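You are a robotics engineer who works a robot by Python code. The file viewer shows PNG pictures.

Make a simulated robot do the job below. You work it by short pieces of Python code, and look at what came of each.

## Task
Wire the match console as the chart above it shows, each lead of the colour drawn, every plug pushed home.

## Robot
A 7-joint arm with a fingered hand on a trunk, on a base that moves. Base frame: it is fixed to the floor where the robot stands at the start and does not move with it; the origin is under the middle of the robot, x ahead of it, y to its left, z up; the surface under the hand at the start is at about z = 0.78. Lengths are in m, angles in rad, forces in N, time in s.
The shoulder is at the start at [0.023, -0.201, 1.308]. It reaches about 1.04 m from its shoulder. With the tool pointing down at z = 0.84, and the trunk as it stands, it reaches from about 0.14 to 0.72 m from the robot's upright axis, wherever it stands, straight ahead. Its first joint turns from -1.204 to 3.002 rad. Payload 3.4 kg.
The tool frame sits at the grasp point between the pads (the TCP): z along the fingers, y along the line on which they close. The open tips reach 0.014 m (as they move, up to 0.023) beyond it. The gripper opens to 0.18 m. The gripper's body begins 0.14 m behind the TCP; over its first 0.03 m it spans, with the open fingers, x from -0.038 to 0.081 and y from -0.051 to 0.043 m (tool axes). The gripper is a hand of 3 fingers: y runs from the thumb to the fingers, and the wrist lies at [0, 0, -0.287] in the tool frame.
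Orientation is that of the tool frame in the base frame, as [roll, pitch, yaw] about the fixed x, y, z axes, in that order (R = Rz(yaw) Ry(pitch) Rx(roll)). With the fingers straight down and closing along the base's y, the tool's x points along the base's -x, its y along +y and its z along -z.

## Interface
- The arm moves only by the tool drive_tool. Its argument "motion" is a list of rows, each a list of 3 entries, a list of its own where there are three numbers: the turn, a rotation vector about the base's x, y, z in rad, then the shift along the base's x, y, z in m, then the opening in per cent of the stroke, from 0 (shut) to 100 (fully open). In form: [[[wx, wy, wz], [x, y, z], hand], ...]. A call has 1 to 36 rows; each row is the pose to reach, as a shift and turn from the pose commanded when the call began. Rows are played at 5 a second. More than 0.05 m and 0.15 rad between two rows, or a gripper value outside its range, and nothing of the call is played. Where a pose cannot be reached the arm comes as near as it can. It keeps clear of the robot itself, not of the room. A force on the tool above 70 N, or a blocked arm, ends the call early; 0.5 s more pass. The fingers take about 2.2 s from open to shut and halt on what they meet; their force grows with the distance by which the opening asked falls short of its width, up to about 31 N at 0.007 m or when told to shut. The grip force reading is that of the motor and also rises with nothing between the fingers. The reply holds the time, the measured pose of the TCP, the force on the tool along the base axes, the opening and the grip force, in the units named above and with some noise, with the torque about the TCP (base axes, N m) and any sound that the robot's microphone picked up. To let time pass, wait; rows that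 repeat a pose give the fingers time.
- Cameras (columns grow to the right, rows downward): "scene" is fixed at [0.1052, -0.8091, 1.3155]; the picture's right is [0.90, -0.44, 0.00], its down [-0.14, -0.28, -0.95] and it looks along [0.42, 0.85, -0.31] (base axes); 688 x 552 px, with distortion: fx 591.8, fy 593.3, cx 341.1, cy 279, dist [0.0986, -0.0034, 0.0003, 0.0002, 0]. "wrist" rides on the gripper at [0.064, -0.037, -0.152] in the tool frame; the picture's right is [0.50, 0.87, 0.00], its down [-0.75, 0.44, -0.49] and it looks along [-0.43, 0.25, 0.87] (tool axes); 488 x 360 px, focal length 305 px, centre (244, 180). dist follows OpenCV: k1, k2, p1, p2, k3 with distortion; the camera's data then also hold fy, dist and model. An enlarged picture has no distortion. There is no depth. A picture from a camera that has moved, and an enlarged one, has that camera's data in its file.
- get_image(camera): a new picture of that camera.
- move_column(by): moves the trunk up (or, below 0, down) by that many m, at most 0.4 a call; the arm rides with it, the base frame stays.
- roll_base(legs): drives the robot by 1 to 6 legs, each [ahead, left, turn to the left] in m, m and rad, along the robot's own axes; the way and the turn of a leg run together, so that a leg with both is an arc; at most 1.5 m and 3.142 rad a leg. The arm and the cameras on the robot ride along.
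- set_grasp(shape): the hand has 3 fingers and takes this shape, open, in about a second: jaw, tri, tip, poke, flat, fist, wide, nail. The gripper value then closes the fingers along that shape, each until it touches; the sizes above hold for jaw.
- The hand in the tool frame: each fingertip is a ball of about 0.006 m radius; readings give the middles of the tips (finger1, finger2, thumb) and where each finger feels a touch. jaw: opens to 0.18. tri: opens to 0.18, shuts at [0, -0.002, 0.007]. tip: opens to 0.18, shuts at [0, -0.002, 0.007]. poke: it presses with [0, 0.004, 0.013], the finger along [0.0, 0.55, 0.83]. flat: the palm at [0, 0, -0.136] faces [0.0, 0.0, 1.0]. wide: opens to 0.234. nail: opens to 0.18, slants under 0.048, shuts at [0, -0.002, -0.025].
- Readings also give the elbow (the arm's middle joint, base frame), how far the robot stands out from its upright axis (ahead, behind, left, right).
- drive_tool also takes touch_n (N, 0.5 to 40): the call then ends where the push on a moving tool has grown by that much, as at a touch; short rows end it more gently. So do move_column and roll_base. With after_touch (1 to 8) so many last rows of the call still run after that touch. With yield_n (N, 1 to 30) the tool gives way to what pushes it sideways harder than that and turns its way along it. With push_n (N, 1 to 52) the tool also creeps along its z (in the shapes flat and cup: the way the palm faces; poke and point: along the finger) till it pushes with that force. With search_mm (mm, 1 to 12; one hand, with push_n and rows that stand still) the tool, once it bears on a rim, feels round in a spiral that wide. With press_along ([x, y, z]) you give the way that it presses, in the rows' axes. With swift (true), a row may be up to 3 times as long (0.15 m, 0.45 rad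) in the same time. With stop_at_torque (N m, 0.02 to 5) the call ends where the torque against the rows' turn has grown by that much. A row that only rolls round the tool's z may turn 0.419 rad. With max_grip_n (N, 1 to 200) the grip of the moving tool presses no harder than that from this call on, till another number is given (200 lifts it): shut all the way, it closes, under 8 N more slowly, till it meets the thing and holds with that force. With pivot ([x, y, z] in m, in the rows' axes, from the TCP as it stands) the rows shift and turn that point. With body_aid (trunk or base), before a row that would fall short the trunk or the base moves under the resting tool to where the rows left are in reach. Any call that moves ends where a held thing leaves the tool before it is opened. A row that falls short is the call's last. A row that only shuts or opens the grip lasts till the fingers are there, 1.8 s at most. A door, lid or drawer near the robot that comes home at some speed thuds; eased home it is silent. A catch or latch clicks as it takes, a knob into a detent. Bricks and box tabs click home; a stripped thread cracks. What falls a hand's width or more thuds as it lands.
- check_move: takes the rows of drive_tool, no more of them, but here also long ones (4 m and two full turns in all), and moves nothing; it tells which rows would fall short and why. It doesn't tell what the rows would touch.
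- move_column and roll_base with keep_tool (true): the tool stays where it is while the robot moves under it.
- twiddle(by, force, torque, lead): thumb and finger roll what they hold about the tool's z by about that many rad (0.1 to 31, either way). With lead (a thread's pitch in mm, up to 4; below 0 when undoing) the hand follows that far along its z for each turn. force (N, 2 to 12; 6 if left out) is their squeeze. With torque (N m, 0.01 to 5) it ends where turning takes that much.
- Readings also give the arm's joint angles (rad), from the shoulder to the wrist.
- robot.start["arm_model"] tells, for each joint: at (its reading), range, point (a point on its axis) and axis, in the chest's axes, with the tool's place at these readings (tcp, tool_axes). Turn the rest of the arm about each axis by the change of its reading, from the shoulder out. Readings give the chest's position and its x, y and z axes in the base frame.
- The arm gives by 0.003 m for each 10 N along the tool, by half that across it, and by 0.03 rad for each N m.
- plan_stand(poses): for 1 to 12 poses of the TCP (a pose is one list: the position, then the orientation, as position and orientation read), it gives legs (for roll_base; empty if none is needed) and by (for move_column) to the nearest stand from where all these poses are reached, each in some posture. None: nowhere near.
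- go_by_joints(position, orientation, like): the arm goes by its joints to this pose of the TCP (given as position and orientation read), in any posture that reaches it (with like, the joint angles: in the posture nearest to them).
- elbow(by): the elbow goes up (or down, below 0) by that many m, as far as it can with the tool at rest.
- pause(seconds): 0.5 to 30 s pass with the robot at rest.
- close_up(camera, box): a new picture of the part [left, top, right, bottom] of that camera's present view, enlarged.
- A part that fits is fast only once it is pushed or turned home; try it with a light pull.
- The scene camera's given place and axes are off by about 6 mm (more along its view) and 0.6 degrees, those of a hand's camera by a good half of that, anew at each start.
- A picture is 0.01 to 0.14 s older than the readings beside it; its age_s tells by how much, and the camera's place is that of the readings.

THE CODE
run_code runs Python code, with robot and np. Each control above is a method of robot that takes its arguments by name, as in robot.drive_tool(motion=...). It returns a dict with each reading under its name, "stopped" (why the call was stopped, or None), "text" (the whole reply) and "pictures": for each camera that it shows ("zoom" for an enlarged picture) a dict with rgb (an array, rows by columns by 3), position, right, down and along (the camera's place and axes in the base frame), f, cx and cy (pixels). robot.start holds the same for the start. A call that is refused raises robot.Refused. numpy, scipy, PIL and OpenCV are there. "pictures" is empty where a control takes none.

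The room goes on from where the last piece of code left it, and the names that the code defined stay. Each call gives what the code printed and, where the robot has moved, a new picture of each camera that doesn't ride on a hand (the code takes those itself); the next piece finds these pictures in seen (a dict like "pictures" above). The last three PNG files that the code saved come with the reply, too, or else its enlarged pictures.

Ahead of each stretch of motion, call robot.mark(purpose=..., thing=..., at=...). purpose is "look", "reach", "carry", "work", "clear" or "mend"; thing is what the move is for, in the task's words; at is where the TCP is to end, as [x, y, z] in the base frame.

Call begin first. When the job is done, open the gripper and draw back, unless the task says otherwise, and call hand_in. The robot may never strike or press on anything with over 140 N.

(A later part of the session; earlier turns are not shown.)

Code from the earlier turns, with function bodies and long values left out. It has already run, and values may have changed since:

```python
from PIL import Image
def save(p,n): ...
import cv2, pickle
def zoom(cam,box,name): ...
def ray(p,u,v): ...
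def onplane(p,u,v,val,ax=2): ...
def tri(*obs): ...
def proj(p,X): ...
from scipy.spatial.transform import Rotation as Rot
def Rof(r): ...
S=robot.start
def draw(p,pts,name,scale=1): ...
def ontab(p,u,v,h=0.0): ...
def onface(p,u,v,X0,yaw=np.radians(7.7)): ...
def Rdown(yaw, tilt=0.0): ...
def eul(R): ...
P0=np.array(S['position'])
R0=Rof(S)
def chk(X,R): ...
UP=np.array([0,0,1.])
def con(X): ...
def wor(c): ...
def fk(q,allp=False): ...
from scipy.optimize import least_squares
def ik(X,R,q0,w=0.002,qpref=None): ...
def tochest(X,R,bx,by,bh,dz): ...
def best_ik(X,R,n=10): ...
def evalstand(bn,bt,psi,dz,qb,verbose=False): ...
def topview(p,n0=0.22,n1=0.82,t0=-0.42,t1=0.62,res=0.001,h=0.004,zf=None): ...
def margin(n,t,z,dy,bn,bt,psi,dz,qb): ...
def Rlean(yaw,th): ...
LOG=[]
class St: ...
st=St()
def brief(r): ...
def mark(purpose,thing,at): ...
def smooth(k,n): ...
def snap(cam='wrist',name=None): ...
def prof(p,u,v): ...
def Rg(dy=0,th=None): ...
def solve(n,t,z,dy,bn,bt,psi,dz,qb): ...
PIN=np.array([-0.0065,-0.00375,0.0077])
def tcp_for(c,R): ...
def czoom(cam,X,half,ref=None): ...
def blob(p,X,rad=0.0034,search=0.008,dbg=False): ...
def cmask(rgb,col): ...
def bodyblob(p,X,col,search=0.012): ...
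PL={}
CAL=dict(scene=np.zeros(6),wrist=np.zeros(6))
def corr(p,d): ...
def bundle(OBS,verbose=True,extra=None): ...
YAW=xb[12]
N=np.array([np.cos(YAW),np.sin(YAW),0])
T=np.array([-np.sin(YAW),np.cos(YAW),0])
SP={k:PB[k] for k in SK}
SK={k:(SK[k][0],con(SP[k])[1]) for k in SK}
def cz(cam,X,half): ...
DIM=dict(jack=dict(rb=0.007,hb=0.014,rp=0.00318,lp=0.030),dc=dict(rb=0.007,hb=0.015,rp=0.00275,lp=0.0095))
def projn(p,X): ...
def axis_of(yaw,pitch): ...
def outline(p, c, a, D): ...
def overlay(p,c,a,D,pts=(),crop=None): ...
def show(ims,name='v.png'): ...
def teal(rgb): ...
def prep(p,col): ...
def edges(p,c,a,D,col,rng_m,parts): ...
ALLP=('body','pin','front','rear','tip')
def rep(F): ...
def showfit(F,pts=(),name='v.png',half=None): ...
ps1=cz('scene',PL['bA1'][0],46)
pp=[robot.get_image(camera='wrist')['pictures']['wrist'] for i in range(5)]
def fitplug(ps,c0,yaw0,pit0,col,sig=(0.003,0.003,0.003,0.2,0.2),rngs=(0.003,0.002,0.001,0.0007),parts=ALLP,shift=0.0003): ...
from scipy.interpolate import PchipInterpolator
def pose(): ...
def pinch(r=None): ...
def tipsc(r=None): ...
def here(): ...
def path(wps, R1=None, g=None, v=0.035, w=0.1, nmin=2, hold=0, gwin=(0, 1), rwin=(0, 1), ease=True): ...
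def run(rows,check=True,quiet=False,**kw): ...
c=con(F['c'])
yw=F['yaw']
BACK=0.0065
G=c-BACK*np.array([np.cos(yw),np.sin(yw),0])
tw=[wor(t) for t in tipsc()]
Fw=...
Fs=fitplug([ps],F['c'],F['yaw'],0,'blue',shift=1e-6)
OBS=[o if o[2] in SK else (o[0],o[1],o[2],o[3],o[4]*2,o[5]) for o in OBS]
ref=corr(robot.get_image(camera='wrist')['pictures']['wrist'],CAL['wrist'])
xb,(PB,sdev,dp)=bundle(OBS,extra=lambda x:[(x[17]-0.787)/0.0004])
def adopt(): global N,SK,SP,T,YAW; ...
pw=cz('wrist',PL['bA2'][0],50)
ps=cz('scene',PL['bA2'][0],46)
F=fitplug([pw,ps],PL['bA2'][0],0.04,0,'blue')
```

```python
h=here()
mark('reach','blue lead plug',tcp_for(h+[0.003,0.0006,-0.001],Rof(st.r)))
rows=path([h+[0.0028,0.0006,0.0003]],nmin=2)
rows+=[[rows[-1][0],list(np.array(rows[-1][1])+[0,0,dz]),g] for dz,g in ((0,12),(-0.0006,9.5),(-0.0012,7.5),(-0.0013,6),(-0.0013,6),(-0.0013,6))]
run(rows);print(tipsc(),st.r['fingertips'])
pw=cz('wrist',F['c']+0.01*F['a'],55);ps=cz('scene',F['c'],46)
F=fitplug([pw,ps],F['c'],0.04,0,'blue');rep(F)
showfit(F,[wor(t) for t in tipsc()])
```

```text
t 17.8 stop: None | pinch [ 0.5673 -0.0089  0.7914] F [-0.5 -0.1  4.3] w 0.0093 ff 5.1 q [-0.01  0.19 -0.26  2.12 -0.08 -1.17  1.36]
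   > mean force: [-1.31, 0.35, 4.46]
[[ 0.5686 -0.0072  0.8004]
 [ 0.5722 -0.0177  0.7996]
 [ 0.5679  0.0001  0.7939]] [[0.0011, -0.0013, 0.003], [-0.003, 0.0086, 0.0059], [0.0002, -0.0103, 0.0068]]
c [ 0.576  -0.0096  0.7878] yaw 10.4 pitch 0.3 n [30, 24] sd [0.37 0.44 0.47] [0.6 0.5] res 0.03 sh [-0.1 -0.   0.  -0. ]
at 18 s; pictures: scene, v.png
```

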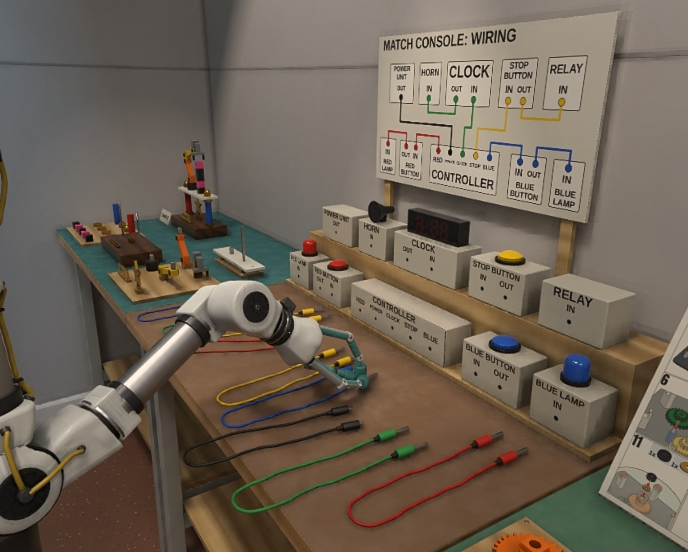

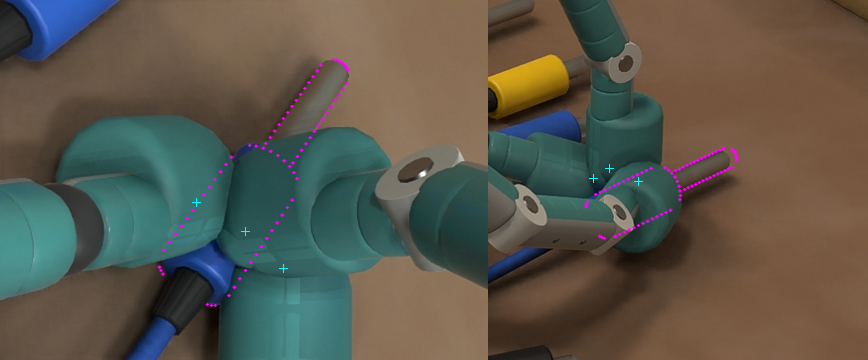

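```python
TH=np.radians(30)
def Rg(dy=0,th=None,roll=0):
    th=TH if th is None else th;yaw=YAW+dy
    n=np.array([np.cos(yaw),np.sin(yaw),0]);x=np.cos(th)*n+np.sin(th)*UP;z=np.sin(th)*n-np.cos(th)*UP
    return Rot.from_rotvec(n*roll).as_matrix()@np.column_stack([x,np.cross(z,x),z])
PIN=np.array([0,-0.006,0.0075])     # plug axis beside the thumb, tool frame
mark('mend','blue lead plug',tcp_for(con(F['c'])+[0,0,0.02],Rg(0.1)))
h=here()
rows=path([h+[0,0,0.004]],g=18,nmin=3)
run(rows,quiet=True)
run(path([con(F['c'])+[0,0,0.022]],Rg(0.08),w=0.11));print(tipsc(),st.r['fingertips'])
pw=cz('wrist',F['c']+0.01*F['a'],55);ps=cz('scene',F['c'],46)
F=fitplug([pw,ps],F['c'],0.1,0,'blue');rep(F)
showfit(F,[wor(t) for t in tipsc()])
```

```text
t 20.7 stop: None | pinch [ 0.5766 -0.0109  0.8089] F [-0.2  0.  -0.5] w 0.0331 ff 0.1 q [ 0.29  0.01 -0.11  2.02  0.01 -1.74  1.62]
[[ 0.5939 -0.0267  0.8191]
 [ 0.5606 -0.0306  0.7993]
 [ 0.5753  0.0053  0.8097]] [[0.0189, 0.0111, 0.0067], [-0.02, 0.0123, 0.0071], [0.0004, -0.0223, 0.0068]]
c [ 0.5754 -0.0073  0.7877] yaw 5.1 pitch 0.8 n [50, 40] sd [0.29 0.28 0.38] [0.1 0.3] res 0.03 sh [ 0. -0.  0.  0.]
at 21 s; pictures: scene, v.png
```

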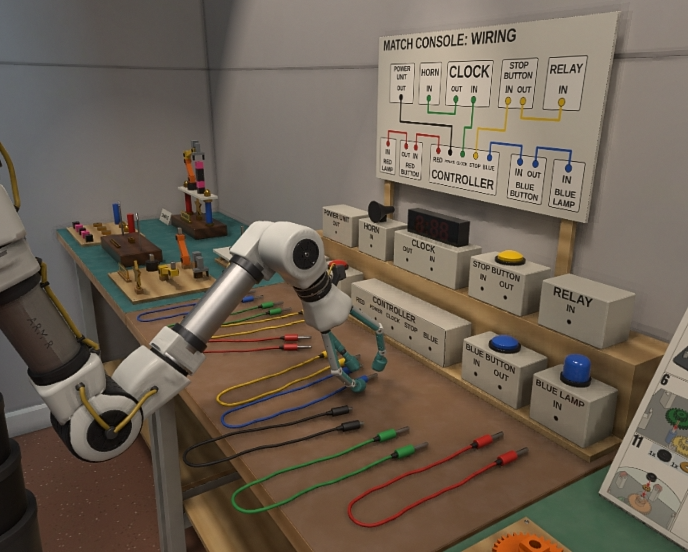

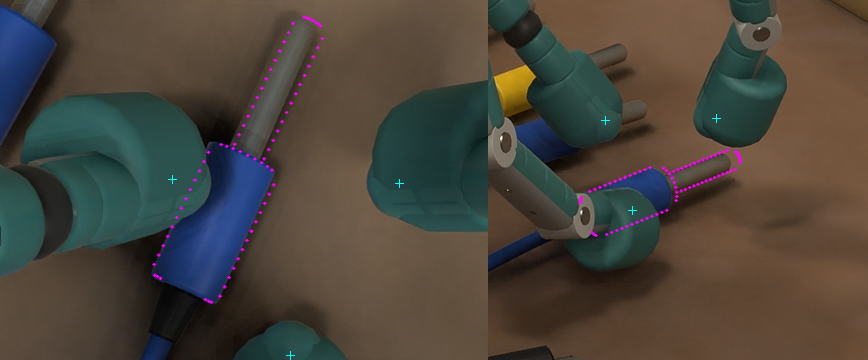

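```python
def rows_to(seq,R1=None):
    # seq: list of (console point for PIN, opening)
    P,R=pose();R1=R if R1 is None else R1;rv=Rot.from_matrix(R1@R.T).as_rotvec()
    return [[[float(a) for a in rv],[float(a) for a in wor(c)-R1@PIN-P],float(g)] for c,g in seq]
G=con(F['c'])+[-0.001,0,0];yw=F['yaw']
mark('reach','blue lead plug',tcp_for(G,Rg(yw)))
seq=[([G[0],G[1],z],g) for z,g in ((0.806,18),(0.800,18),(0.7955,18),(0.792,18),(0.7895,16),(0.788,13.5),(0.787,11),(0.7865,8),(0.7865,4),(0.7865,0),(0.7865,0),(0.7865,0))]
run(rows_to(seq,Rg(yw)),max_grip_n=15);print(tipsc(),st.r['fingertips'])
pw=cz('wrist',F['c']+0.01*F['a'],55);ps=cz('scene',F['c'],46)
F=fitplug([pw,ps],F['c'],0.1,0,'blue');rep(F)
showfit(F,[wor(t) for t in tipsc()])
```

```text
t 23.3 stop: None | pinch [ 0.5736 -0.0062  0.7922] F [-1.4  0.5  8.6] w 0.0195 ff 4.8 q [ 0.26  0.02 -0.12  2.    0.02 -1.68  1.62]
   > mean force: [-0.74, -0.02, 9.44]
   > touch: [[0.0081, 0.0014, 0.0113], [-0.0051, 0.0032, 0.0062], [-0.0019, -0.0105, 0.0073]]
[[ 0.5795 -0.017   0.7991]
 [ 0.5693 -0.0188  0.7926]
 [ 0.5724  0.0013  0.7932]] [[0.0077, 0.0053, 0.0041], [-0.0044, 0.0062, 0.0045], [0.0001, -0.0136, 0.0064]]
c [ 0.5748 -0.0077  0.7863] yaw 1.1 pitch -0.6 n [42, 19] sd [0.29 0.31 0.44] [0.3 0.5] res 0.04 sh [-0.1  0.   0.1 -0. ]
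at 23 s; pictures: scene, v.png
```

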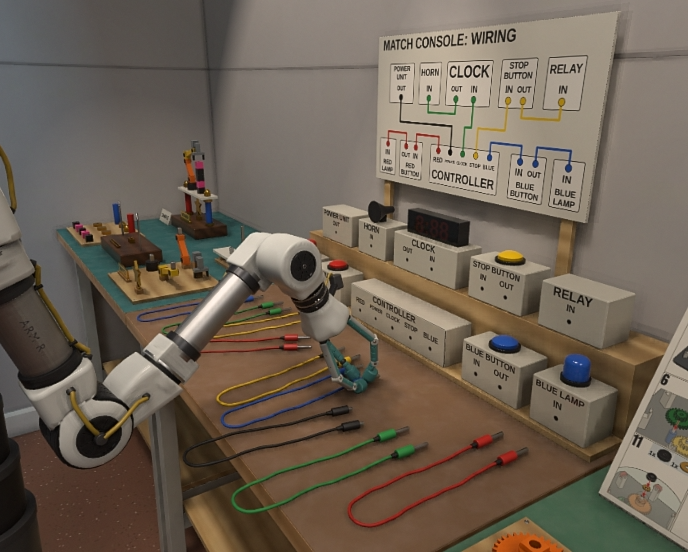

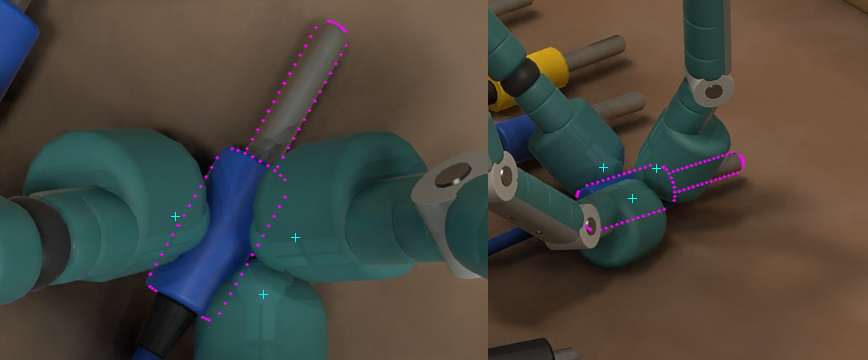

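```python
c_now=con(F['c'])
mark('mend','blue lead plug',wor(c_now+[0,0,0.08]))
h=here()
run(rows_to([(h+[0,0,0.004],8),(h+[0,0,0.008],14),(h+[0,0,0.014],18),(h+[0,0,0.022],18)]))
r=robot.move_column(by=0.06);st.r=r;brief(r)
r=robot.roll_base(legs=[[0.09,0,0]],keep_tool=True);st.r=r;brief(r);print(r['robot x, y, heading'],r['elbow'])
TH=np.radians(10)
def Rg(dy=0,th=None,roll=None):
    th=TH if th is None else th;yaw=YAW+dy
    if roll is None: roll=np.arctan(np.sin(th)*0.866/1.5)
    n=np.array([np.cos(yaw),np.sin(yaw),0]);x=-(np.cos(th)*n+np.sin(th)*UP);z=np.sin(th)*n-np.cos(th)*UP
    return Rot.from_rotvec(n*roll).as_matrix()@np.column_stack([x,np.cross(z,x),z])
P,R=pose();R1=Rg(0.03)
print(Rot.from_matrix(R1@R.T).as_rotvec(),here())
```

```text
t 24.7 stop: None | pinch [ 0.5733 -0.0074  0.8083] F [ 0.1 -0.3  0.3] w 0.0325 ff 0.0 q [ 0.28  0.01 -0.11  2.03  0.02 -1.74  1.62]
t 26.1 stop None con [ 0.5703 -0.0134  0.8742] F(n,t,z) [-0.3  0.3  0.3] w 0.0325 ff 0.2 q [ 0.33 -0.29  0.12  1.96 -0.22 -1.71  1.29]
t 28.2 stop None con [ 0.5715 -0.013   0.8752] F(n,t,z) [0.2 0.1 0.2] w 0.0325 ff 0.1 q [ 0.18 -0.34  0.1   2.18 -0.25 -1.77  1.23]
[0.0182, 0.206, 0.13] [0.1415, 0.1439, 0.9369]
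[-1.0007 -0.3265  2.8661] [ 0.5747 -0.0068  0.8687]
at 28 s; pictures: scene
```

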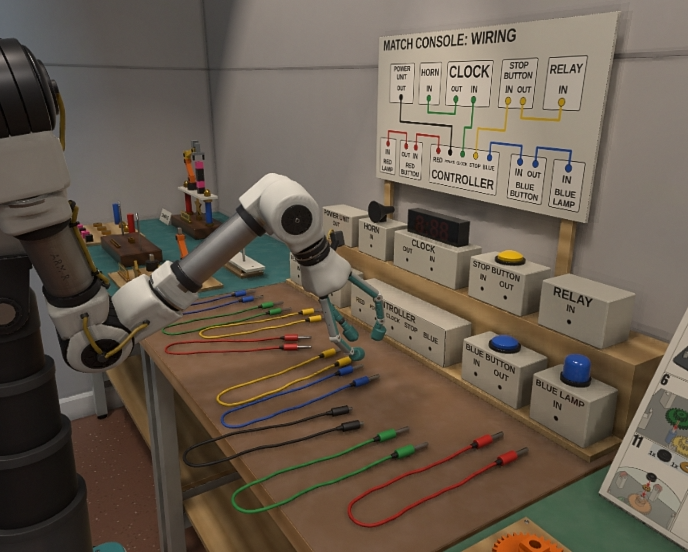

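```python
def chestframe(r=None):
    r=r or st.r;return np.array(r['chest position']),np.array(r['chest axes']).T
def solve_here(c,R,qb):
    o,C=chestframe();X=tcp_for(c,R)
    q,e=ik(C.T@(X-o),C.T@R,qb,w=0.01,qpref=qb);q,e=ik(C.T@(X-o),C.T@R,q,w=1e-5)
    return q,e,con(o+C@fk(q,True)[2][3])
qV=np.array([0.6,1.0,-0.7,1.9,1.0,-1.5,-0.7])
G=c_now+[-0.003,0,0.05]
q,e,el=solve_here(G,Rg(0.03),qV);print(q,e,el)
for c_,th in (([0.68,-0.145,0.8175],10),([0.72,-0.145,0.8175],32),([0.755,-0.08,0.9425],10),([0.575,0,0.787],10),([0.48,-0.1,0.787],10)): print(c_,solve_here(c_,Rg(0,np.radians(th),0.1),qV))
mark('mend','blue lead plug',tcp_for(G,Rg(0.03)))
r=robot.go_by_joints(position=list(tcp_for(G,Rg(0.03))),orientation=eul(Rg(0.03)),like=list(q));st.r=r;brief(r);print(r['elbow'],here())
pw=cz('wrist',wor(c_now),55);ps=cz('scene',wor(c_now),46)
F=fitplug([pw,ps],wor(c_now),0.03,0,'blue');rep(F)
showfit(F,[wor(t) for t in tipsc()])
```

```text
[ 0.5896  0.846  -0.8328  2.0836  0.9173 -1.5697 -0.6444] 6.823370164767493e-13 [ 0.2422 -0.2655  1.0729]
[0.68, -0.145, 0.8175] (array([ 0.7291,  0.8338, -0.7814,  1.5833,  1.0388, -1.4435, -1.0441]), np.float64(1.0404233024928839e-11), array([ 0.2734, -0.2624,  1.097 ]))
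[0.72, -0.145, 0.8175] (array([ 0.5071,  0.9064, -0.7361,  1.7368,  0.7245, -1.0322, -0.8855]), np.float64(1.663369461000011e-12), array([ 0.2171, -0.2831,  1.0776]))
[0.755, -0.08, 0.9425] (array([ 1.0428,  0.6464, -0.82  ,  1.4304,  1.0642, -1.6661, -1.0076]), np.float64(1.1892074058292814e-10), array([ 0.3616, -0.2044,  1.1425]))
[0.575, 0, 0.787] (array([ 0.5402,  0.7966, -0.8749,  1.9999,  0.8256, -1.4946, -0.6392]), np.float64(7.485364868863724e-13), array([ 0.2371, -0.2512,  1.0525]))
[0.48, -0.1, 0.787] (array([ 0.2659,  1.1858, -0.7686,  2.2304,  0.8899, -1.2522, -0.6354]), np.float64(2.200736193085562e-11), array([ 0.1403, -0.3424,  1.1364]))
t 31.4 stop None con [ 0.5711 -0.0013  0.8436] F(n,t,z) [ 0.3 -0.1  0.1] w 0.0328 ff 0.0 q [ 0.6   0.83 -0.85  2.09  0.9  -1.59 -0.62]
[0.2759, -0.2331, 1.0704] [ 0.5726 -0.0065  0.8356]
c [ 0.5736 -0.0102  0.7878] yaw 1.3 pitch -0.5 n [34, 65] sd [0.49 0.37 0.47] [0.3 0.3] res 0.04 sh [ 0.2 -0.   0.2 -0. ]
at 31 s; pictures: scene, v.png
```

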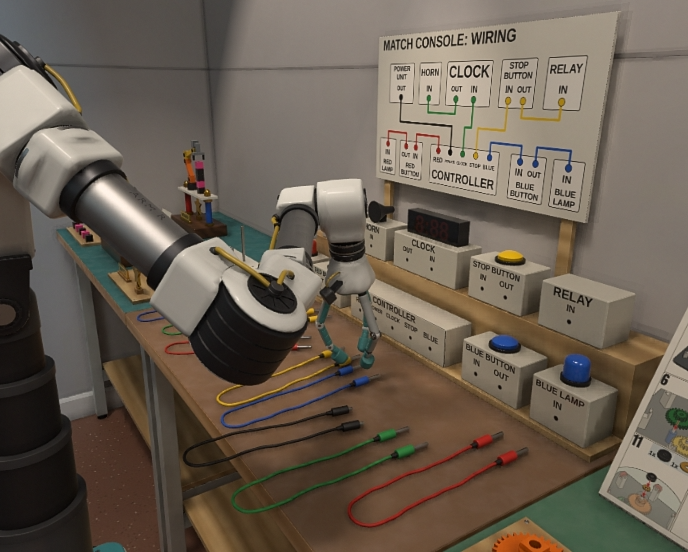

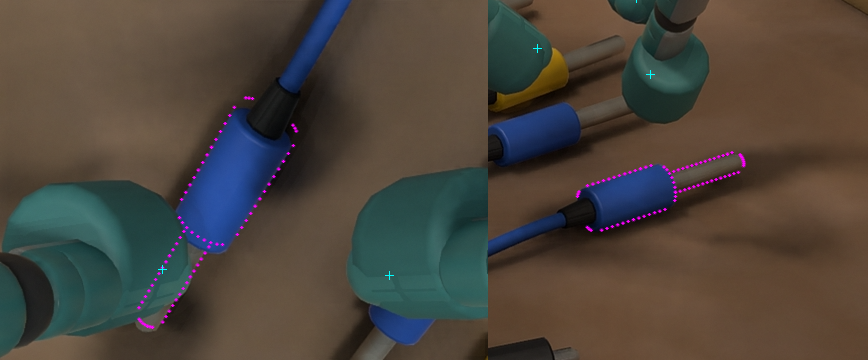

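```python
def addsockets(idn,keys=None):
    ref=corr(robot.get_image(camera='wrist')['pictures']['wrist'],CAL['wrist']);out=[]
    for k in (keys or SK):
        u,v=proj(ref,SP[k])
        if 8<u<480 and 8<v<352 and (SP[k]-ref['position'])@ref['along']>0.05:
            p=cz('wrist',SP[k],40);b=blob(p,SP[k],search=0.005)
            if b is None: continue
            vd=SP[k]-p['position'];ex=abs(vd@N)/np.linalg.norm(vd)*(np.linalg.norm(vd)/(vd@p['along']))
            print(idn,k,(b[0]-proj(p,SP[k])).round(1),round(b[1]/ex,2))
            if 0.75<b[1]/ex<1.3: OBS.append(('wrist',p['raw'],k,b[0],1.0,idn))
def addplug(name,idn,pw,ps,F,col):
    PL[name]=(F['c'],col)
    Fw=fitplug([pw],F['c'],F['yaw'],F['pitch'],col,sig=(.004,.004,.001,.05,.02),rngs=(0.004,0.003,0.002,0.001,0.0007),shift=1e-6);rep(Fw)
    Fs=fitplug([ps],F['c'],F['yaw'],F['pitch'],col,sig=(.004,.004,.001,.05,.02),shift=1e-6);rep(Fs)
    OBS.append(('wrist',pw['raw'],name,projn(pw,Fw['c']),1.5,idn));OBS.append(('scene',ps['raw'],name,projn(ps,Fs['c']),0.6,'s'))
    return Fw,Fs
Fw,Fs=addplug('bA2b','wf',pw,ps,F,'blue');addsockets('wf')
for k in ('yA1','yA2'):
    pw2=cz('wrist',PL[k][0],55);Fw2=fitplug([pw2],PL[k][0],0.1,0,'yellow',sig=(.004,.004,.001,.1,.02),rngs=(0.004,0.003,0.002,0.001,0.0007),shift=1e-6);rep(Fw2);print(con(PL[k][0]))
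    if Fw2['n'][0]>40: OBS.append(('wrist',pw2['raw'],k,projn(pw2,Fw2['c']),1.5,'wf'))
xb,(PB,sdev,dp)=bundle(OBS,extra=lambda x:[(x[17]-0.787)/0.0004]);adopt()
print({k:(v*1000).round(1) for k,v in dp.items()})
pw=cz('wrist',PL['bA2b'][0],55);ps=cz('scene',PL['bA2b'][0],46)
F=fitplug([pw,ps],PL['bA2b'][0],0.03,0,'blue');rep(F)
show([overlay(F['ps'][0],F['c'],F['a'],F['D']),overlay(pw2,Fw2['c'],Fw2['a'],Fw2['D']),snap()['rgb']])
```

```text
c [ 0.5762 -0.0102  0.7876] yaw 1.3 pitch -1.3 n [50] sd [0.46 0.21 0.86] [0.3 0.6] res 0.02 sh [ 0. -0.]
c [ 0.5736 -0.01    0.7877] yaw 2.1 pitch -0.9 n [68] sd [0.97 1.36 0.9 ] [0.6 0.4] res 0.04 sh [ 0. -0.]
wf cred [-7.2  3.3] 1.17
wf cpow [-7.5  3.7] 0.91
wf cstop [-8.7  4.3] 1.19
wf cblue [-9.3  4.6] 1.19
c [0.5878 0.1226 0.787 ] yaw 7.4 pitch -0.9 n [75] sd [0.5  0.8  0.85] [0.5 0.5] res 0.03 sh [0. 0.]
[0.5876 0.1233 0.787 ]
c [0.5936 0.0749 0.7868] yaw 7.4 pitch -1.0 n [75] sd [0.54 0.6  0.87] [0.4 0.6] res 0.03 sh [0. 0.]
[0.5933 0.0758 0.787 ]
scene [ 2.8243 -2.2699 12.2215 -4.8666  0.1009 -1.7271] [2.2267 1.6921 1.5724 1.3717 2.0245 1.8382]
wrist [ 2.4227 -0.1408  2.954  -1.3042 -3.3487  2.5642] [0.6013 0.5845 0.8213 1.4225 1.212  1.779 ]
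yaw 6.857690822873188 [0.7315 0.8056 0.8175 0.9424 0.7871] [2.3501 0.5781 0.7241 0.5468 0.6589 0.4011]
rms 0.3206276431454598
{'w3': array([ 0. ,  0.1, -0.3, -1.1,  0.3,  0.1]), 'wa': array([-0. , -0.2,  0.1,  1.8, -0.2,  0.1]), 'wb': array([-0.2,  0.2,  0. , -0.9, -1.1,  0.1]), 'wc': array([ 0.1,  0. ,  0. ,  0.1,  0.3, -0.4]), 'wd': array([-1.2, -0.2, -0. ,  0.5, -1. , -0.3]), 'we': array([ 0.7,  0.2, -0. , -0.3,  0.6,  0.3]), 'wf': array([ 0.3, -0.1,  0.1,  0.3,  0.5,  0.1])}
c [ 0.5757 -0.0079  0.7869] yaw 1.5 pitch -0.6 n [49, 68] sd [0.37 0.35 0.44] [0.3 0.2] res 0.04 sh [ 0.3 -0.1  0.3 -0. ]
at 31 s; pictures: v.png
```

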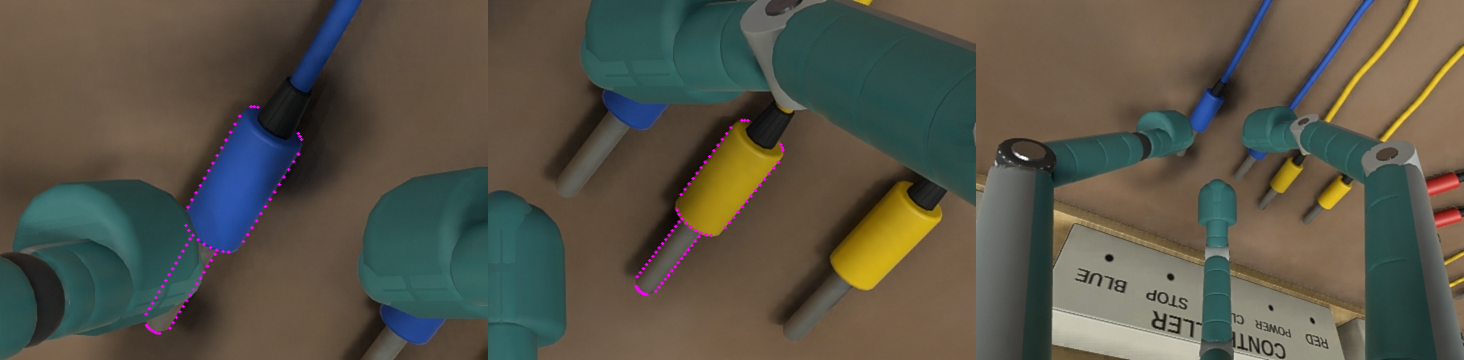

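```python
yw=F['yaw'];G=con(F['c'])-0.003*np.array([np.cos(yw),np.sin(yw),0])
mark('reach','blue lead plug',tcp_for(G,Rg(yw)))
run(path([[G[0],G[1],0.798]],Rg(yw),v=0.02));print(tipsc())
seq=[([G[0],G[1],z],18) for z in (0.795,0.792,0.790,0.788,0.786,0.784)]+[([G[0],G[1],z],g) for z,g in ((0.7825,15),(0.782,10),(0.782,5),(0.782,0),(0.782,0),(0.782,0),(0.782,0))]
run(rows_to(seq,Rg(yw)),touch_n=2,after_touch=7,max_grip_n=15);print(tipsc(),st.r['fingertips'])
pw=cz('wrist',F['c']+0.01*F['a'],55);ps=cz('scene',F['c'],46)
F=fitplug([pw,ps],F['c'],yw,0,'blue');rep(F)
showfit(F,[wor(t) for t in tipsc()])
```

```text
t 32.6 stop: None | pinch [ 0.5712 -0.0082  0.7977] F [-0.9  0.9  0.1] w 0.0328 ff 0.1 q [ 0.56  0.82 -0.88  2.04  0.85 -1.51 -0.65]
[[ 0.5528  0.0087  0.7969]
 [ 0.5901  0.0096  0.8039]
 [ 0.5714 -0.0246  0.7971]]
t 36.2 stop: None | pinch [ 0.5741 -0.0095  0.7887] F [-0.5  0.2  3.5] w 0.0199 ff 15.1 q [ 0.55  0.81 -0.89  2.01  0.84 -1.5  -0.65]
   > touch: [[0.0017, 0.004, 0.0056], [-0.0042, 0.0057, 0.0091], [-0.0004, -0.009, 0.0069]]
   > a touch in row 6; it went on from row 7
[[ 0.5691  0.0029  0.7931]
 [ 0.5781  0.0033  0.7942]
 [ 0.5739 -0.0173  0.7909]] [[0.0041, 0.0068, 0.0035], [-0.005, 0.0071, 0.004], [-0.0002, -0.0136, 0.0045]]
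c [ 0.5753 -0.007   0.7879] yaw 2.3 pitch -1.7 n [46, 25] sd [0.47 0.46 0.68] [0.3 0.6] res 0.04 sh [ 0.   0.2 -0.   0.2]
at 36 s; pictures: scene, v.png
```

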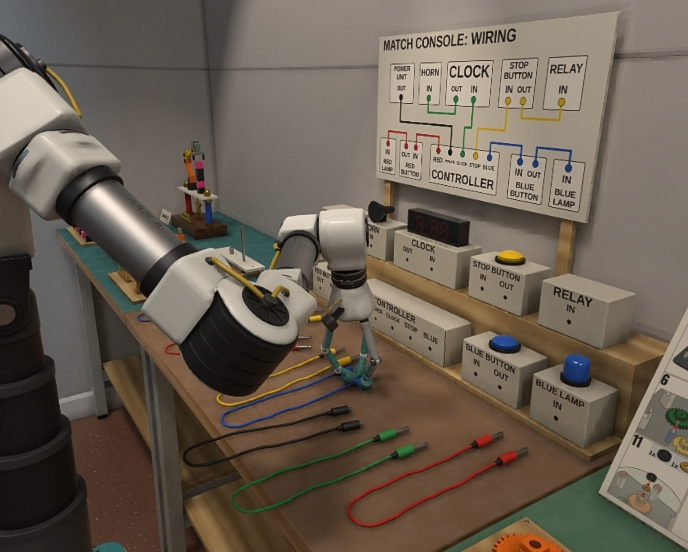

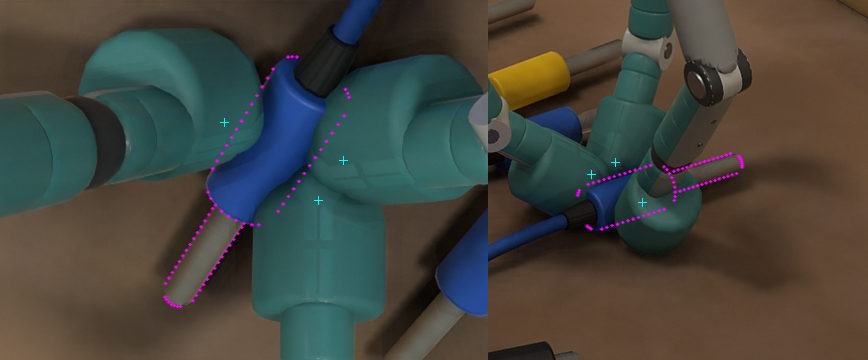

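```python
def inhand(F):
    P,R=pose();st.ch=R.T@(F['c']-P);st.ah=R.T@F['a']
    print('in hand c',(st.ch*1000).round(1),'axis',st.ah.round(3))
def predicted():
    P,R=pose();c=P+R@st.ch;a=con(R@st.ah);return c,np.arctan2(a[1],a[0]),np.arcsin(a[2])
def look(col,pts=(),sig=(.003,.003,.003,.15,.15),showit=True,**kw):
    c,y,p=predicted();a=axis_of(y,p)
    pw=cz('wrist',c+0.018*a,55);ps=cz('scene',c+0.015*a,46)
    F=fitplug([pw,ps],c,y,p,col,sig=sig,**kw);rep(F);inhand(F)
    if showit: showfit(F,pts)
    return F
inhand(F)
h=here();mark('carry','blue lead plug',wor(h+[0,0,0.03]))
run(path([h+[0.003,-0.003,0.03]],v=0.008));print(st.r['fingertips'])
F=look('blue')
```

```text
in hand c [-1.  -3.6  8.7] axis [-0.979  0.016  0.202]
t 37.7 stop: None | pinch [ 0.576  -0.0126  0.8163] F [ 0.3  0.1 -0.1] w 0.0192 ff 10.6 q [ 0.59  0.83 -0.86  2.05  0.88 -1.55 -0.64]
   > touch: [-, [-0.0045, 0.0038, 0.0084], [0.0004, -0.01, 0.0067]]
[[0.0041, 0.0068, 0.0035], [-0.005, 0.0071, 0.004], [0.0007, -0.014, 0.0058]]
c [ 0.5806 -0.0076  0.8139] yaw 1.5 pitch 1.6 n [14, 33] sd [0.47 0.47 0.51] [0.6 0.4] res 0.05 sh [ 0.1 -0.4  0.2 -0.3]
in hand c [-4.2 -1.3 11.1] axis [-0.99   0.008  0.144]
at 38 s; pictures: scene, v.png
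```

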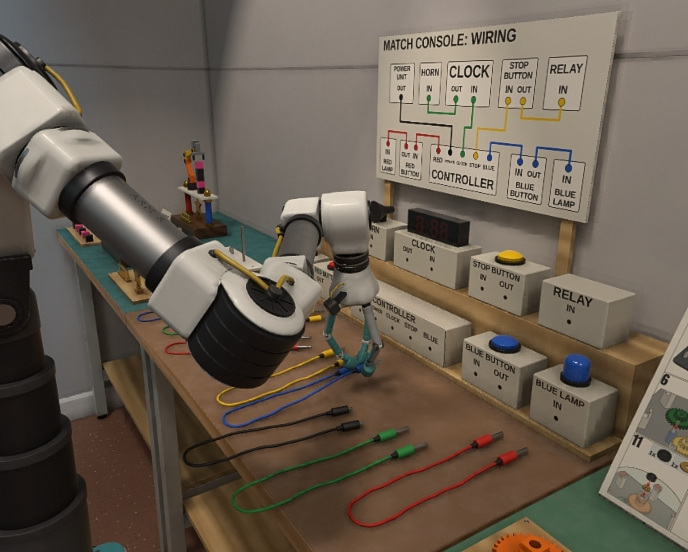

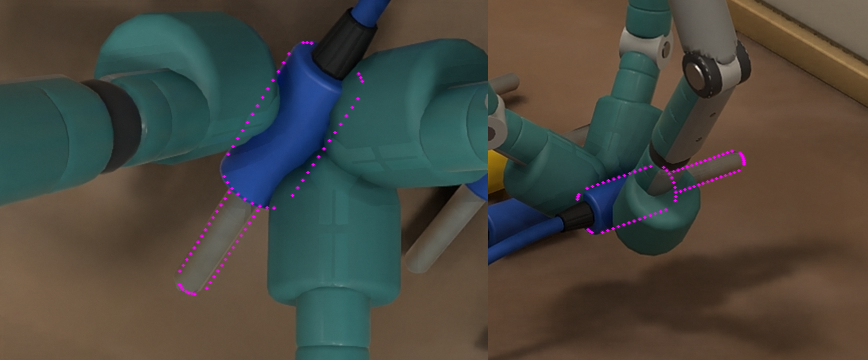

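```python
F=look('blue',rngs=(0.002,0.0015,0.001,0.0007))
for p in F['ps']:
    e=edges(p,F['c'],F['a'],F['D'],'blue',0.001,ALLP);print({k:sum(1 for x in e if x[0]==k) for k in ALLP})
pz=cz('scene',F['c']+[0,0,0.04],60)
P,R=pose()
prof_pts=[P+R@np.array([-0.866*r_,0.5*r_,z_]) for r_,z_ in ((0.038,-0.026),(0.055,-0.075))]
Image.fromarray(overlay(pz,F['c'],F['a'],F['D'],prof_pts+[wor(t) for t in tipsc()])).save('v2.png')
```

```text
c [ 0.5807 -0.0074  0.8138] yaw 1.4 pitch 1.6 n [13, 32] sd [0.47 0.47 0.52] [0.6 0.4] res 0.04 sh [ 0.1 -0.3  0.2 -0.3]
in hand c [-4.2 -1.2 11.2] axis [-0.99   0.005  0.143]
{'body': 2, 'pin': 28, 'front': 8, 'rear': 3, 'tip': 7}
{'body': 2, 'pin': 23, 'front': 0, 'rear': 0, 'tip': 7}
at 38 s; pictures: v.png, v2.png
```

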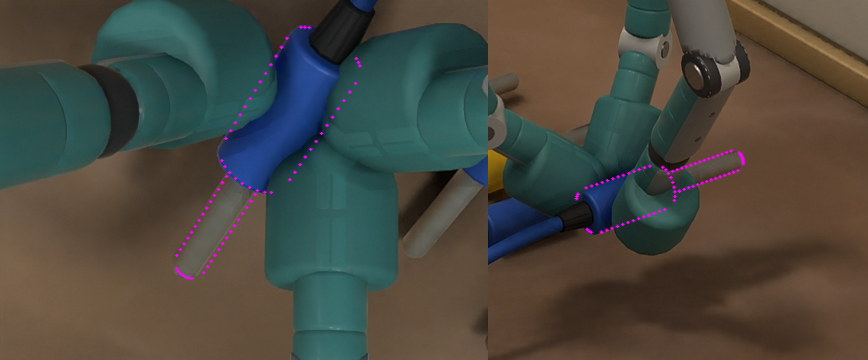

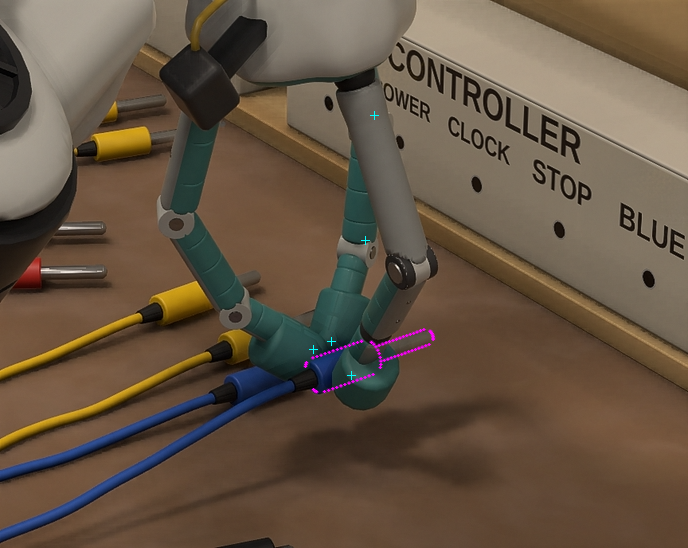

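```python
def dbg(F,col,rg=0.0015):
    ims=[]
    for p in F['ps']:
        s=2;im=cv2.resize(p['rgb'],None,fx=s,fy=s,interpolation=cv2.INTER_CUBIC);im=np.clip(im.astype(float)*1.5,0,255).astype('u1')
        for k,(P,d) in outline(p,F['c'],F['a'],F['D']).items():
            for u,v in projn(p,P)*s-0.5: cv2.circle(im,(int(round(u)),int(round(v))),1,(255,0,255),-1)
        for pt,j,uv,nn,k in edges(p,F['c'],F['a'],F['D'],col,rg,ALLP): cv2.circle(im,tuple(np.round(uv*s-0.5).astype(int)),2,(255,255,0),1)
        u,v=(projn(p,F['c']+F['a']*0.015)*s).astype(int);u=int(np.clip(u,250,im.shape[1]-250));v=int(np.clip(v,270,im.shape[0]-270));ims.append(im[v-270:v+270,u-250:u+250])
    show(ims)
dbg(F,'blue')
```

```text
at 38 s; pictures: v.png
```

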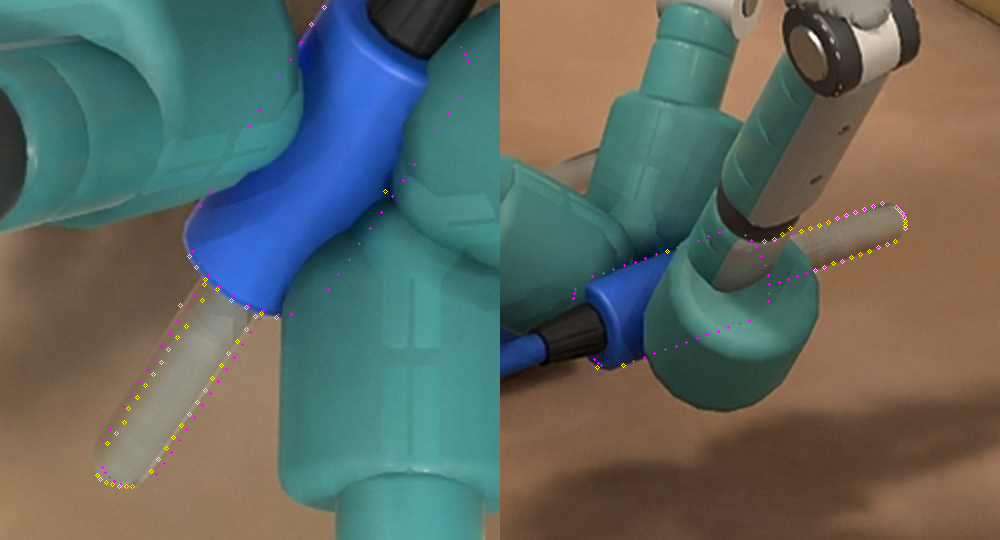

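```python
def settip(F):
    global PIN
    P,R=pose();PIN=R.T@(F['tip']-P)
def aligned(yaw=0,pitch=0):
    P,R=pose();a=R@st.ah;b=axis_of(yaw,pitch)
    # turn about the vertical first, then about the horizontal
    dy=np.arctan2(b[1],b[0])-np.arctan2(a[1],a[0]);dy=(dy+np.pi)%(2*np.pi)-np.pi;R1=Rot.from_euler('z',dy).as_matrix();a=R1@a
    ax=np.cross(a,b);return Rot.from_rotvec(ax/max(np.linalg.norm(ax),1e-9)*np.arctan2(np.linalg.norm(ax),a@b)).as_matrix()@R1@R
def sockoff(F,k,ps=None):
    # socket as each camera sees it, minus pin tip: triangulated with the same pictures
    obs=[]
    for p in F['ps']:
        b=blob(p,SP[k],search=0.004)
        if b is not None: obs.append((p,*b[0]));print('  ',p['cam'],'socket px off',(b[0]-proj(p,SP[k])).round(1),'area',round(b[1],2),'on face',((con(onface(p,*b[0],SP[k],YAW))-con(SP[k]))*1000).round(1))
    X=SP[k]
    if len(obs)==2: X,e=tri(*obs);print('   tri',((con(X)-con(SP[k]))*1000).round(1),e)
    d=con(X-F['tip']);print('socket - tip (mm)',(d*1000).round(1));return d,X
settip(F);k='bbi';s=con(SP[k]);h=here();print(s,h)
mark('carry','blue lead plug to BLUE BUTTON IN',SP[k]-0.05*N)
run(path([[0.66,-0.07,0.85],s+[-0.03,0.004,0.006],s+[-0.009,0,0]],aligned(),v=0.025))
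F=look('blue',[SP[k]]);d,X=sockoff(F,k)
```

```text
[ 0.7314 -0.139   0.8175] [ 0.6247 -0.0064  0.815 ]
t 40.2 stop: None | pinch [ 0.7223 -0.1382  0.8182] F [ 0.3 -0.2  0. ] w 0.0192 ff 10.6 q [ 0.75  0.83 -0.8   1.61  1.05 -1.49 -1.01]
   > touch: [-, [-0.004, 0.0044, 0.0076], [0.0, -0.0096, 0.0073]]
c [ 0.6835 -0.1335  0.8132] yaw -1.6 pitch 1.7 n [19, 25] sd [0.56 0.52 0.64] [0.5 0.5] res 0.06 sh [-0.2 -0.1 -0.1 -0.2]
in hand c [-8.5  3.1 17.3] axis [-0.994 -0.02   0.111]
   wrist socket px off [-2.9 -3. ] area 0.82 on face [ 0.  -0.7 -0.5]
   scene socket px off [-0.5 -0.5] area 0.82 on face [-0.   0.2  0.1]
   tri [-1.6 -1.3  1.2] [0.0, 0.0]
socket - tip (mm) [ 2.4 -5.6  4.1]
at 40 s; pictures: scene, v.png
```

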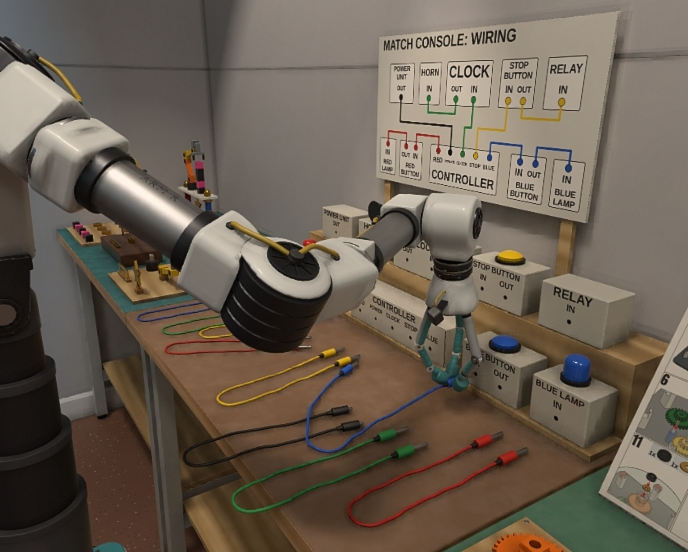

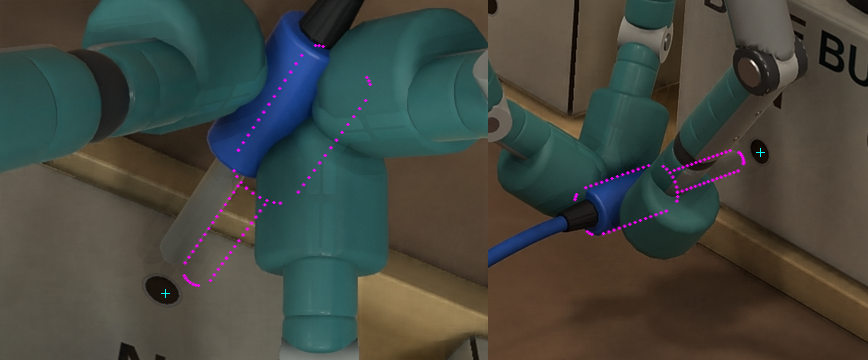

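```python
st.ch=np.array([-4.2,-1.2,11.2])/1000;st.ah=np.array([-0.99,0.005,0.143]);st.ah/=np.linalg.norm(st.ah)
c,y,p=predicted();a=axis_of(y,p)
pw=cz('wrist',c+0.018*a,55);ps=cz('scene',c+0.015*a,46)
dbg(dict(ps=[pw,ps],c=c,a=a,D=DIM['jack']),'blue',0.003)
for rg in [(0.003,),(0.003,0.002),(0.003,0.002,0.001)]:
    rep(fitplug([pw,ps],c,y,p,'blue',rngs=rg))
print(con(c))
```

```text
c [ 0.6813 -0.1367  0.8155] yaw 1.3 pitch -0.9 n [38, 34] sd [0.71 0.86 0.88] [1.  0.9] res 0.15 sh [-0.2  0.1 -0.2  0. ]
c [ 0.6829 -0.1336  0.8131] yaw -2.3 pitch 1.4 n [35, 24] sd [0.64 0.78 0.84] [1.  0.9] res 0.11 sh [-0.1  0.  -0.1 -0. ]
c [ 0.6832 -0.1333  0.8129] yaw -2.2 pitch 1.8 n [21, 22] sd [0.58 0.62 0.69] [0.7 0.6] res 0.08 sh [-0.1  0.  -0.1 -0. ]
[ 0.6783 -0.1382  0.8182]
at 40 s; pictures: v.png
```

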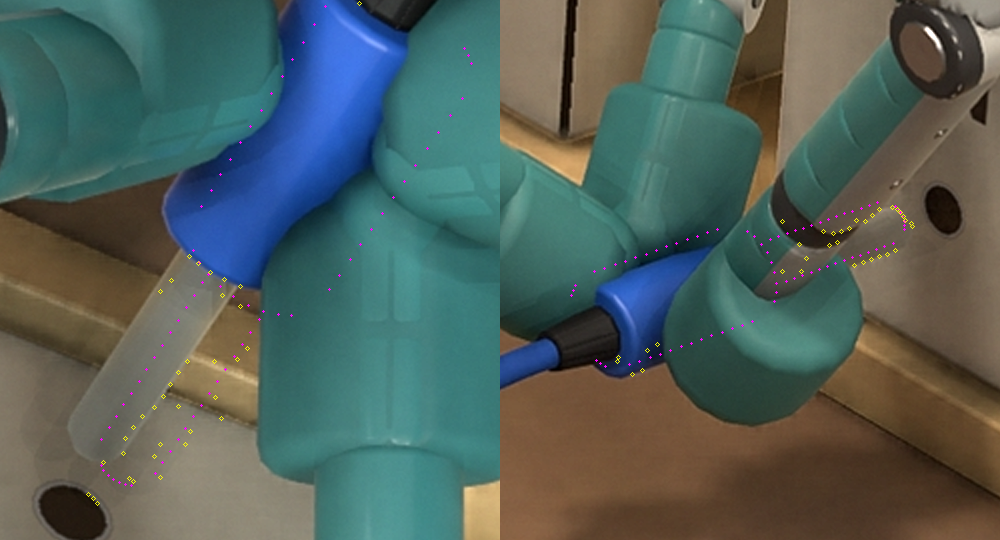

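```python
P,R=pose();raw=pw['raw'];print(R.T@(raw['position']-P),R.T@raw['along'],R.T@raw['right'])
r=robot.get_image(camera='wrist');print(r.keys(),r['text']);raw=r['pictures']['wrist'];print(R.T@(raw['position']-P),raw['age_s'])
for r_,p_ in LOG: print(Rof(r_).T@(p_['position']-np.array(r_['position'])),Rof(r_).T@p_['along'])
print(st.ch,PIN,con(P+R@st.ch),con(c))
print(CAL)
```

```text
[ 0.0636 -0.0378 -0.152 ] [-0.425   0.2441  0.8717] [0.4985 0.8668 0.0002]
dict_keys(['stopped', 'text', 'taken', 'pictures']) taken
[ 0.0636 -0.0378 -0.152 ] 0.046
[ 0.0629 -0.0373 -0.1524] [-0.4273  0.2489  0.8691]
[ 0.0643 -0.0366 -0.1514] [-0.4272  0.2468  0.8698]
[ 0.0648 -0.037  -0.1505] [-0.4271  0.2454  0.8703]
[ 0.0644 -0.0343 -0.152 ] [-0.4258  0.2445  0.8712]
[-0.0042 -0.0012  0.0112] [-0.0478 -0.001   0.0175] [ 0.6783 -0.1382  0.8182] [ 0.6783 -0.1382  0.8182]
{'scene': array([ 0.0028, -0.0023,  0.0122, -0.0049,  0.0001, -0.0017]), 'wrist': array([ 0.0024, -0.0001,  0.003 , -0.0013, -0.0033,  0.0026])}
at 40 s; pictures: none, as the robot has not moved
```

```python
MOUNT=np.array([0.0640,-0.0370,-0.1520])
w0=S['pictures']['wrist'];BN=R0.T@np.column_stack([w0['right'],w0['down'],w0['along']])
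BN=np.mean([Rof(r_).T@np.column_stack([p_['right'],p_['down'],p_['along']]) for r_,p_ in LOG+[(S,w0)]],0);U_,_,V_=np.linalg.svd(BN);BN=U_@V_
MOUNT=R0.T@(w0['position']-P0);print(MOUNT)
MOUNT=np.array([0.064,-0.037,-0.152])
def toolpose(raw):
    B=np.column_stack([raw['right'],raw['down'],raw['along']]);U,_,V=np.linalg.svd(B@BN.T);R=U@V
    return raw['position']-R@MOUNT,R
def maskfingers(p,col,P,R):
    prep(p,col)
    for tp,az in zip(st.r['fingertips'],(30,150,270)):
        e=np.array([np.cos(np.radians(az)),np.sin(np.radians(az)),0]);tp=np.array(tp)
        dip=tp+e*0.0265+[0,0,-0.029];pip=e*(0.043+tp@e*0.9)+[0,0,-0.075]
        pts=[P+R@x for x in (tp*0.5+dip*0.5,dip,pip)]
        for A,B in zip(pts[:-1],pts[1:]):
            k=p['f']/((A-p['position'])@p['along']);ua,ub=projn(p,A),projn(p,B)
            cv2.line(p['_teal'],tuple(np.round(ua).astype(int)),tuple(np.round(ub).astype(int)),1,int(0.0165*k))
def lock(p,keys,search=0.004):
    # shift a camera so that the sockets it sees lie where the map has them
    ds=[]
    for k in keys:
        u,v=projn(p,SP[k]);H,W=p['rgb'].shape[:2]
        if not(15<u<W-15 and 15<v<H-15): continue
        b=blob(p,SP[k],search=search)
        if b is None: continue
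        vd=SP[k]-p['position'];ex=abs(vd@N)/(vd@p['along'])
        if not 0.72<b[1]/ex<1.35: print('   (',p['cam'],k,'partly hidden %.2f)'%(b[1]/ex));continue
        ds.append((b[0]-[u,v])*(vd@p['along'])/p['f'])
    if not ds: return None
    d=np.mean(ds,0);p['position']=p['position']-d[0]*p['right']-d[1]*p['down'];return d*1000
def inl(F,col): return [len(edges(p,F['c'],F['a'],F['D'],col,0.0005,ALLP)) for p in F['ps']]
def look(col,k=None,showit=True,multi=False,sig=(.003,.003,.003,.15,.15),keep=True):
    raw=robot.get_image(camera='wrist')['pictures']['wrist'];P,R=toolpose(raw)
    c=P+R@st.ch;a=R@st.ah;ac=con(a);y,p=np.arctan2(ac[1],ac[0]),np.arcsin(ac[2])
    pw=cz('wrist',c+0.024*a,55);ps=cz('scene',c+0.02*a,46);pw0=pw['position'].copy()
    for q in (pw,ps): maskfingers(q,col,P,R)
    lw=ls=None
    if k: lw,ls=lock(pw,[k]),lock(ps,[k]);print('lock',None if lw is None else lw.round(1),None if ls is None else ls.round(1))
    c=c+pw['position']-pw0
    shift=np.array([0.0001 if lw is not None else 0.0008]*2+[0.0001 if ls is not None else 0.0003]*2)
    best=None
    for off in ([0] if not multi else [0,-0.003,0.003,-0.006]):
        F=fitplug([pw,ps],c+off*T,y,p,col,sig=sig,shift=shift,rngs=(0.002,0.0015,0.001,0.0007));F['inl']=inl(F,col)
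        if best is None or sum(F['inl'])>sum(best['inl']): best=F
    F=best;rep(F);dP=F['ps'][0]['position']-pw0
    if keep: st.ch=R.T@(F['c']-P-dP);st.ah=R.T@F['a']
    print('inl',F['inl'],'in hand',(st.ch*1000).round(1),st.ah.round(3),'lean %.1f'%np.degrees(np.arcsin(st.ah[2])))
    F['P'],F['R']=P+dP,R
    if k: F['d']=con(SP[k]-F['tip']);print('socket - tip (mm)',(F['d']*1000).round(1))
    if showit: showfit(F,[SP[k]] if k else [])
    return F
F=look('blue','bbi',multi=True);dbg(F,'blue',0.001)
```

```text
[ 0.0629 -0.0366 -0.1529]
lock [-0.4 -0.5] [-0.1 -0. ]
c [ 0.6772 -0.1407  0.8181] yaw -1.2 pitch -0.0 n [41, 2] sd [0.52 0.29 0.48] [0.4 0.7] res 0.02 sh [-0.  0.  0.  0.]
inl [41, 2] in hand [-2.9 -3.1 10.9] [-0.99  -0.015  0.139] lean 8.0
socket - tip (mm) [10.3  2.6 -0.6]
at 40 s; pictures: v.png
```

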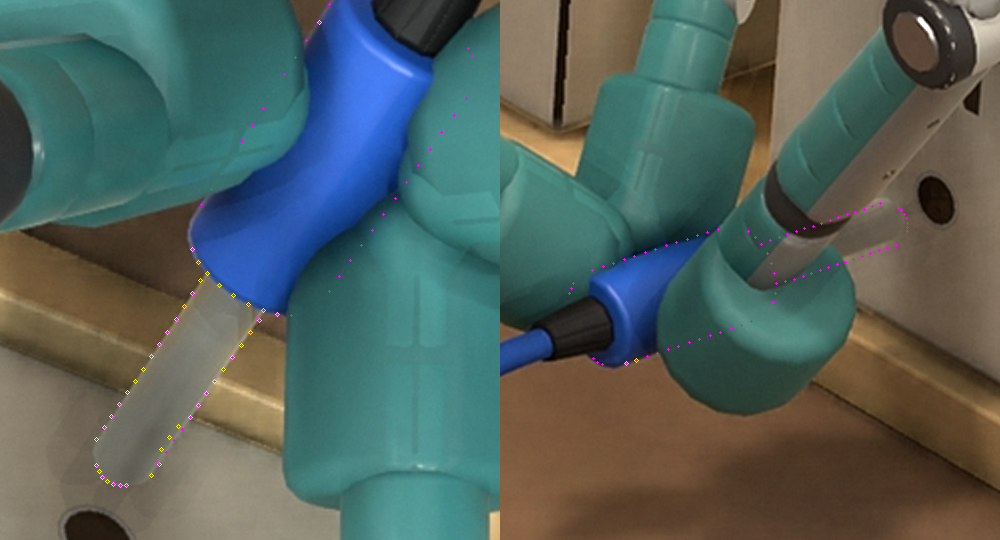

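```python
def maskfingers(p,col,P,R):
    prep(p,col)
    if p['cam']=='wrist': return
    tp=np.array(st.r['fingertips'][2]);e=np.array([0,-1,0.])
    dip=tp+e*0.0245+[0,0,-0.029];pip=e*(0.040+tp@e*0.9)+[0,0,-0.075]
    pts=[P+R@x for x in (tp*0.5+dip*0.5,dip,pip)]
    for A,B in zip(pts[:-1],pts[1:]):
        k=p['f']/((A-p['position'])@p['along']);ua,ub=projn(p,A),projn(p,B)
        cv2.line(p['_teal'],tuple(np.round(ua).astype(int)),tuple(np.round(ub).astype(int)),1,int(0.012*k))
F=look('blue','bbi');dbg(F,'blue',0.001)
p=F['ps'][1];im=p['rgb'].copy();im[p['_teal']>0]//=2;Image.fromarray(im[120:400,180:500]).save('v2.png')
```

```text
lock [-0.4 -0.5] [-0.1  0. ]
c [ 0.6771 -0.1407  0.8181] yaw -1.3 pitch -0.0 n [43, 7] sd [0.49 0.26 0.47] [0.3 0.7] res 0.02 sh [ 0. -0.  0. -0.]
inl [42, 8] in hand [-2.8 -3.1 10.8] [-0.99  -0.015  0.139] lean 8.0
socket - tip (mm) [10.3  2.6 -0.6]
at 40 s; pictures: v.png, v2.png
```

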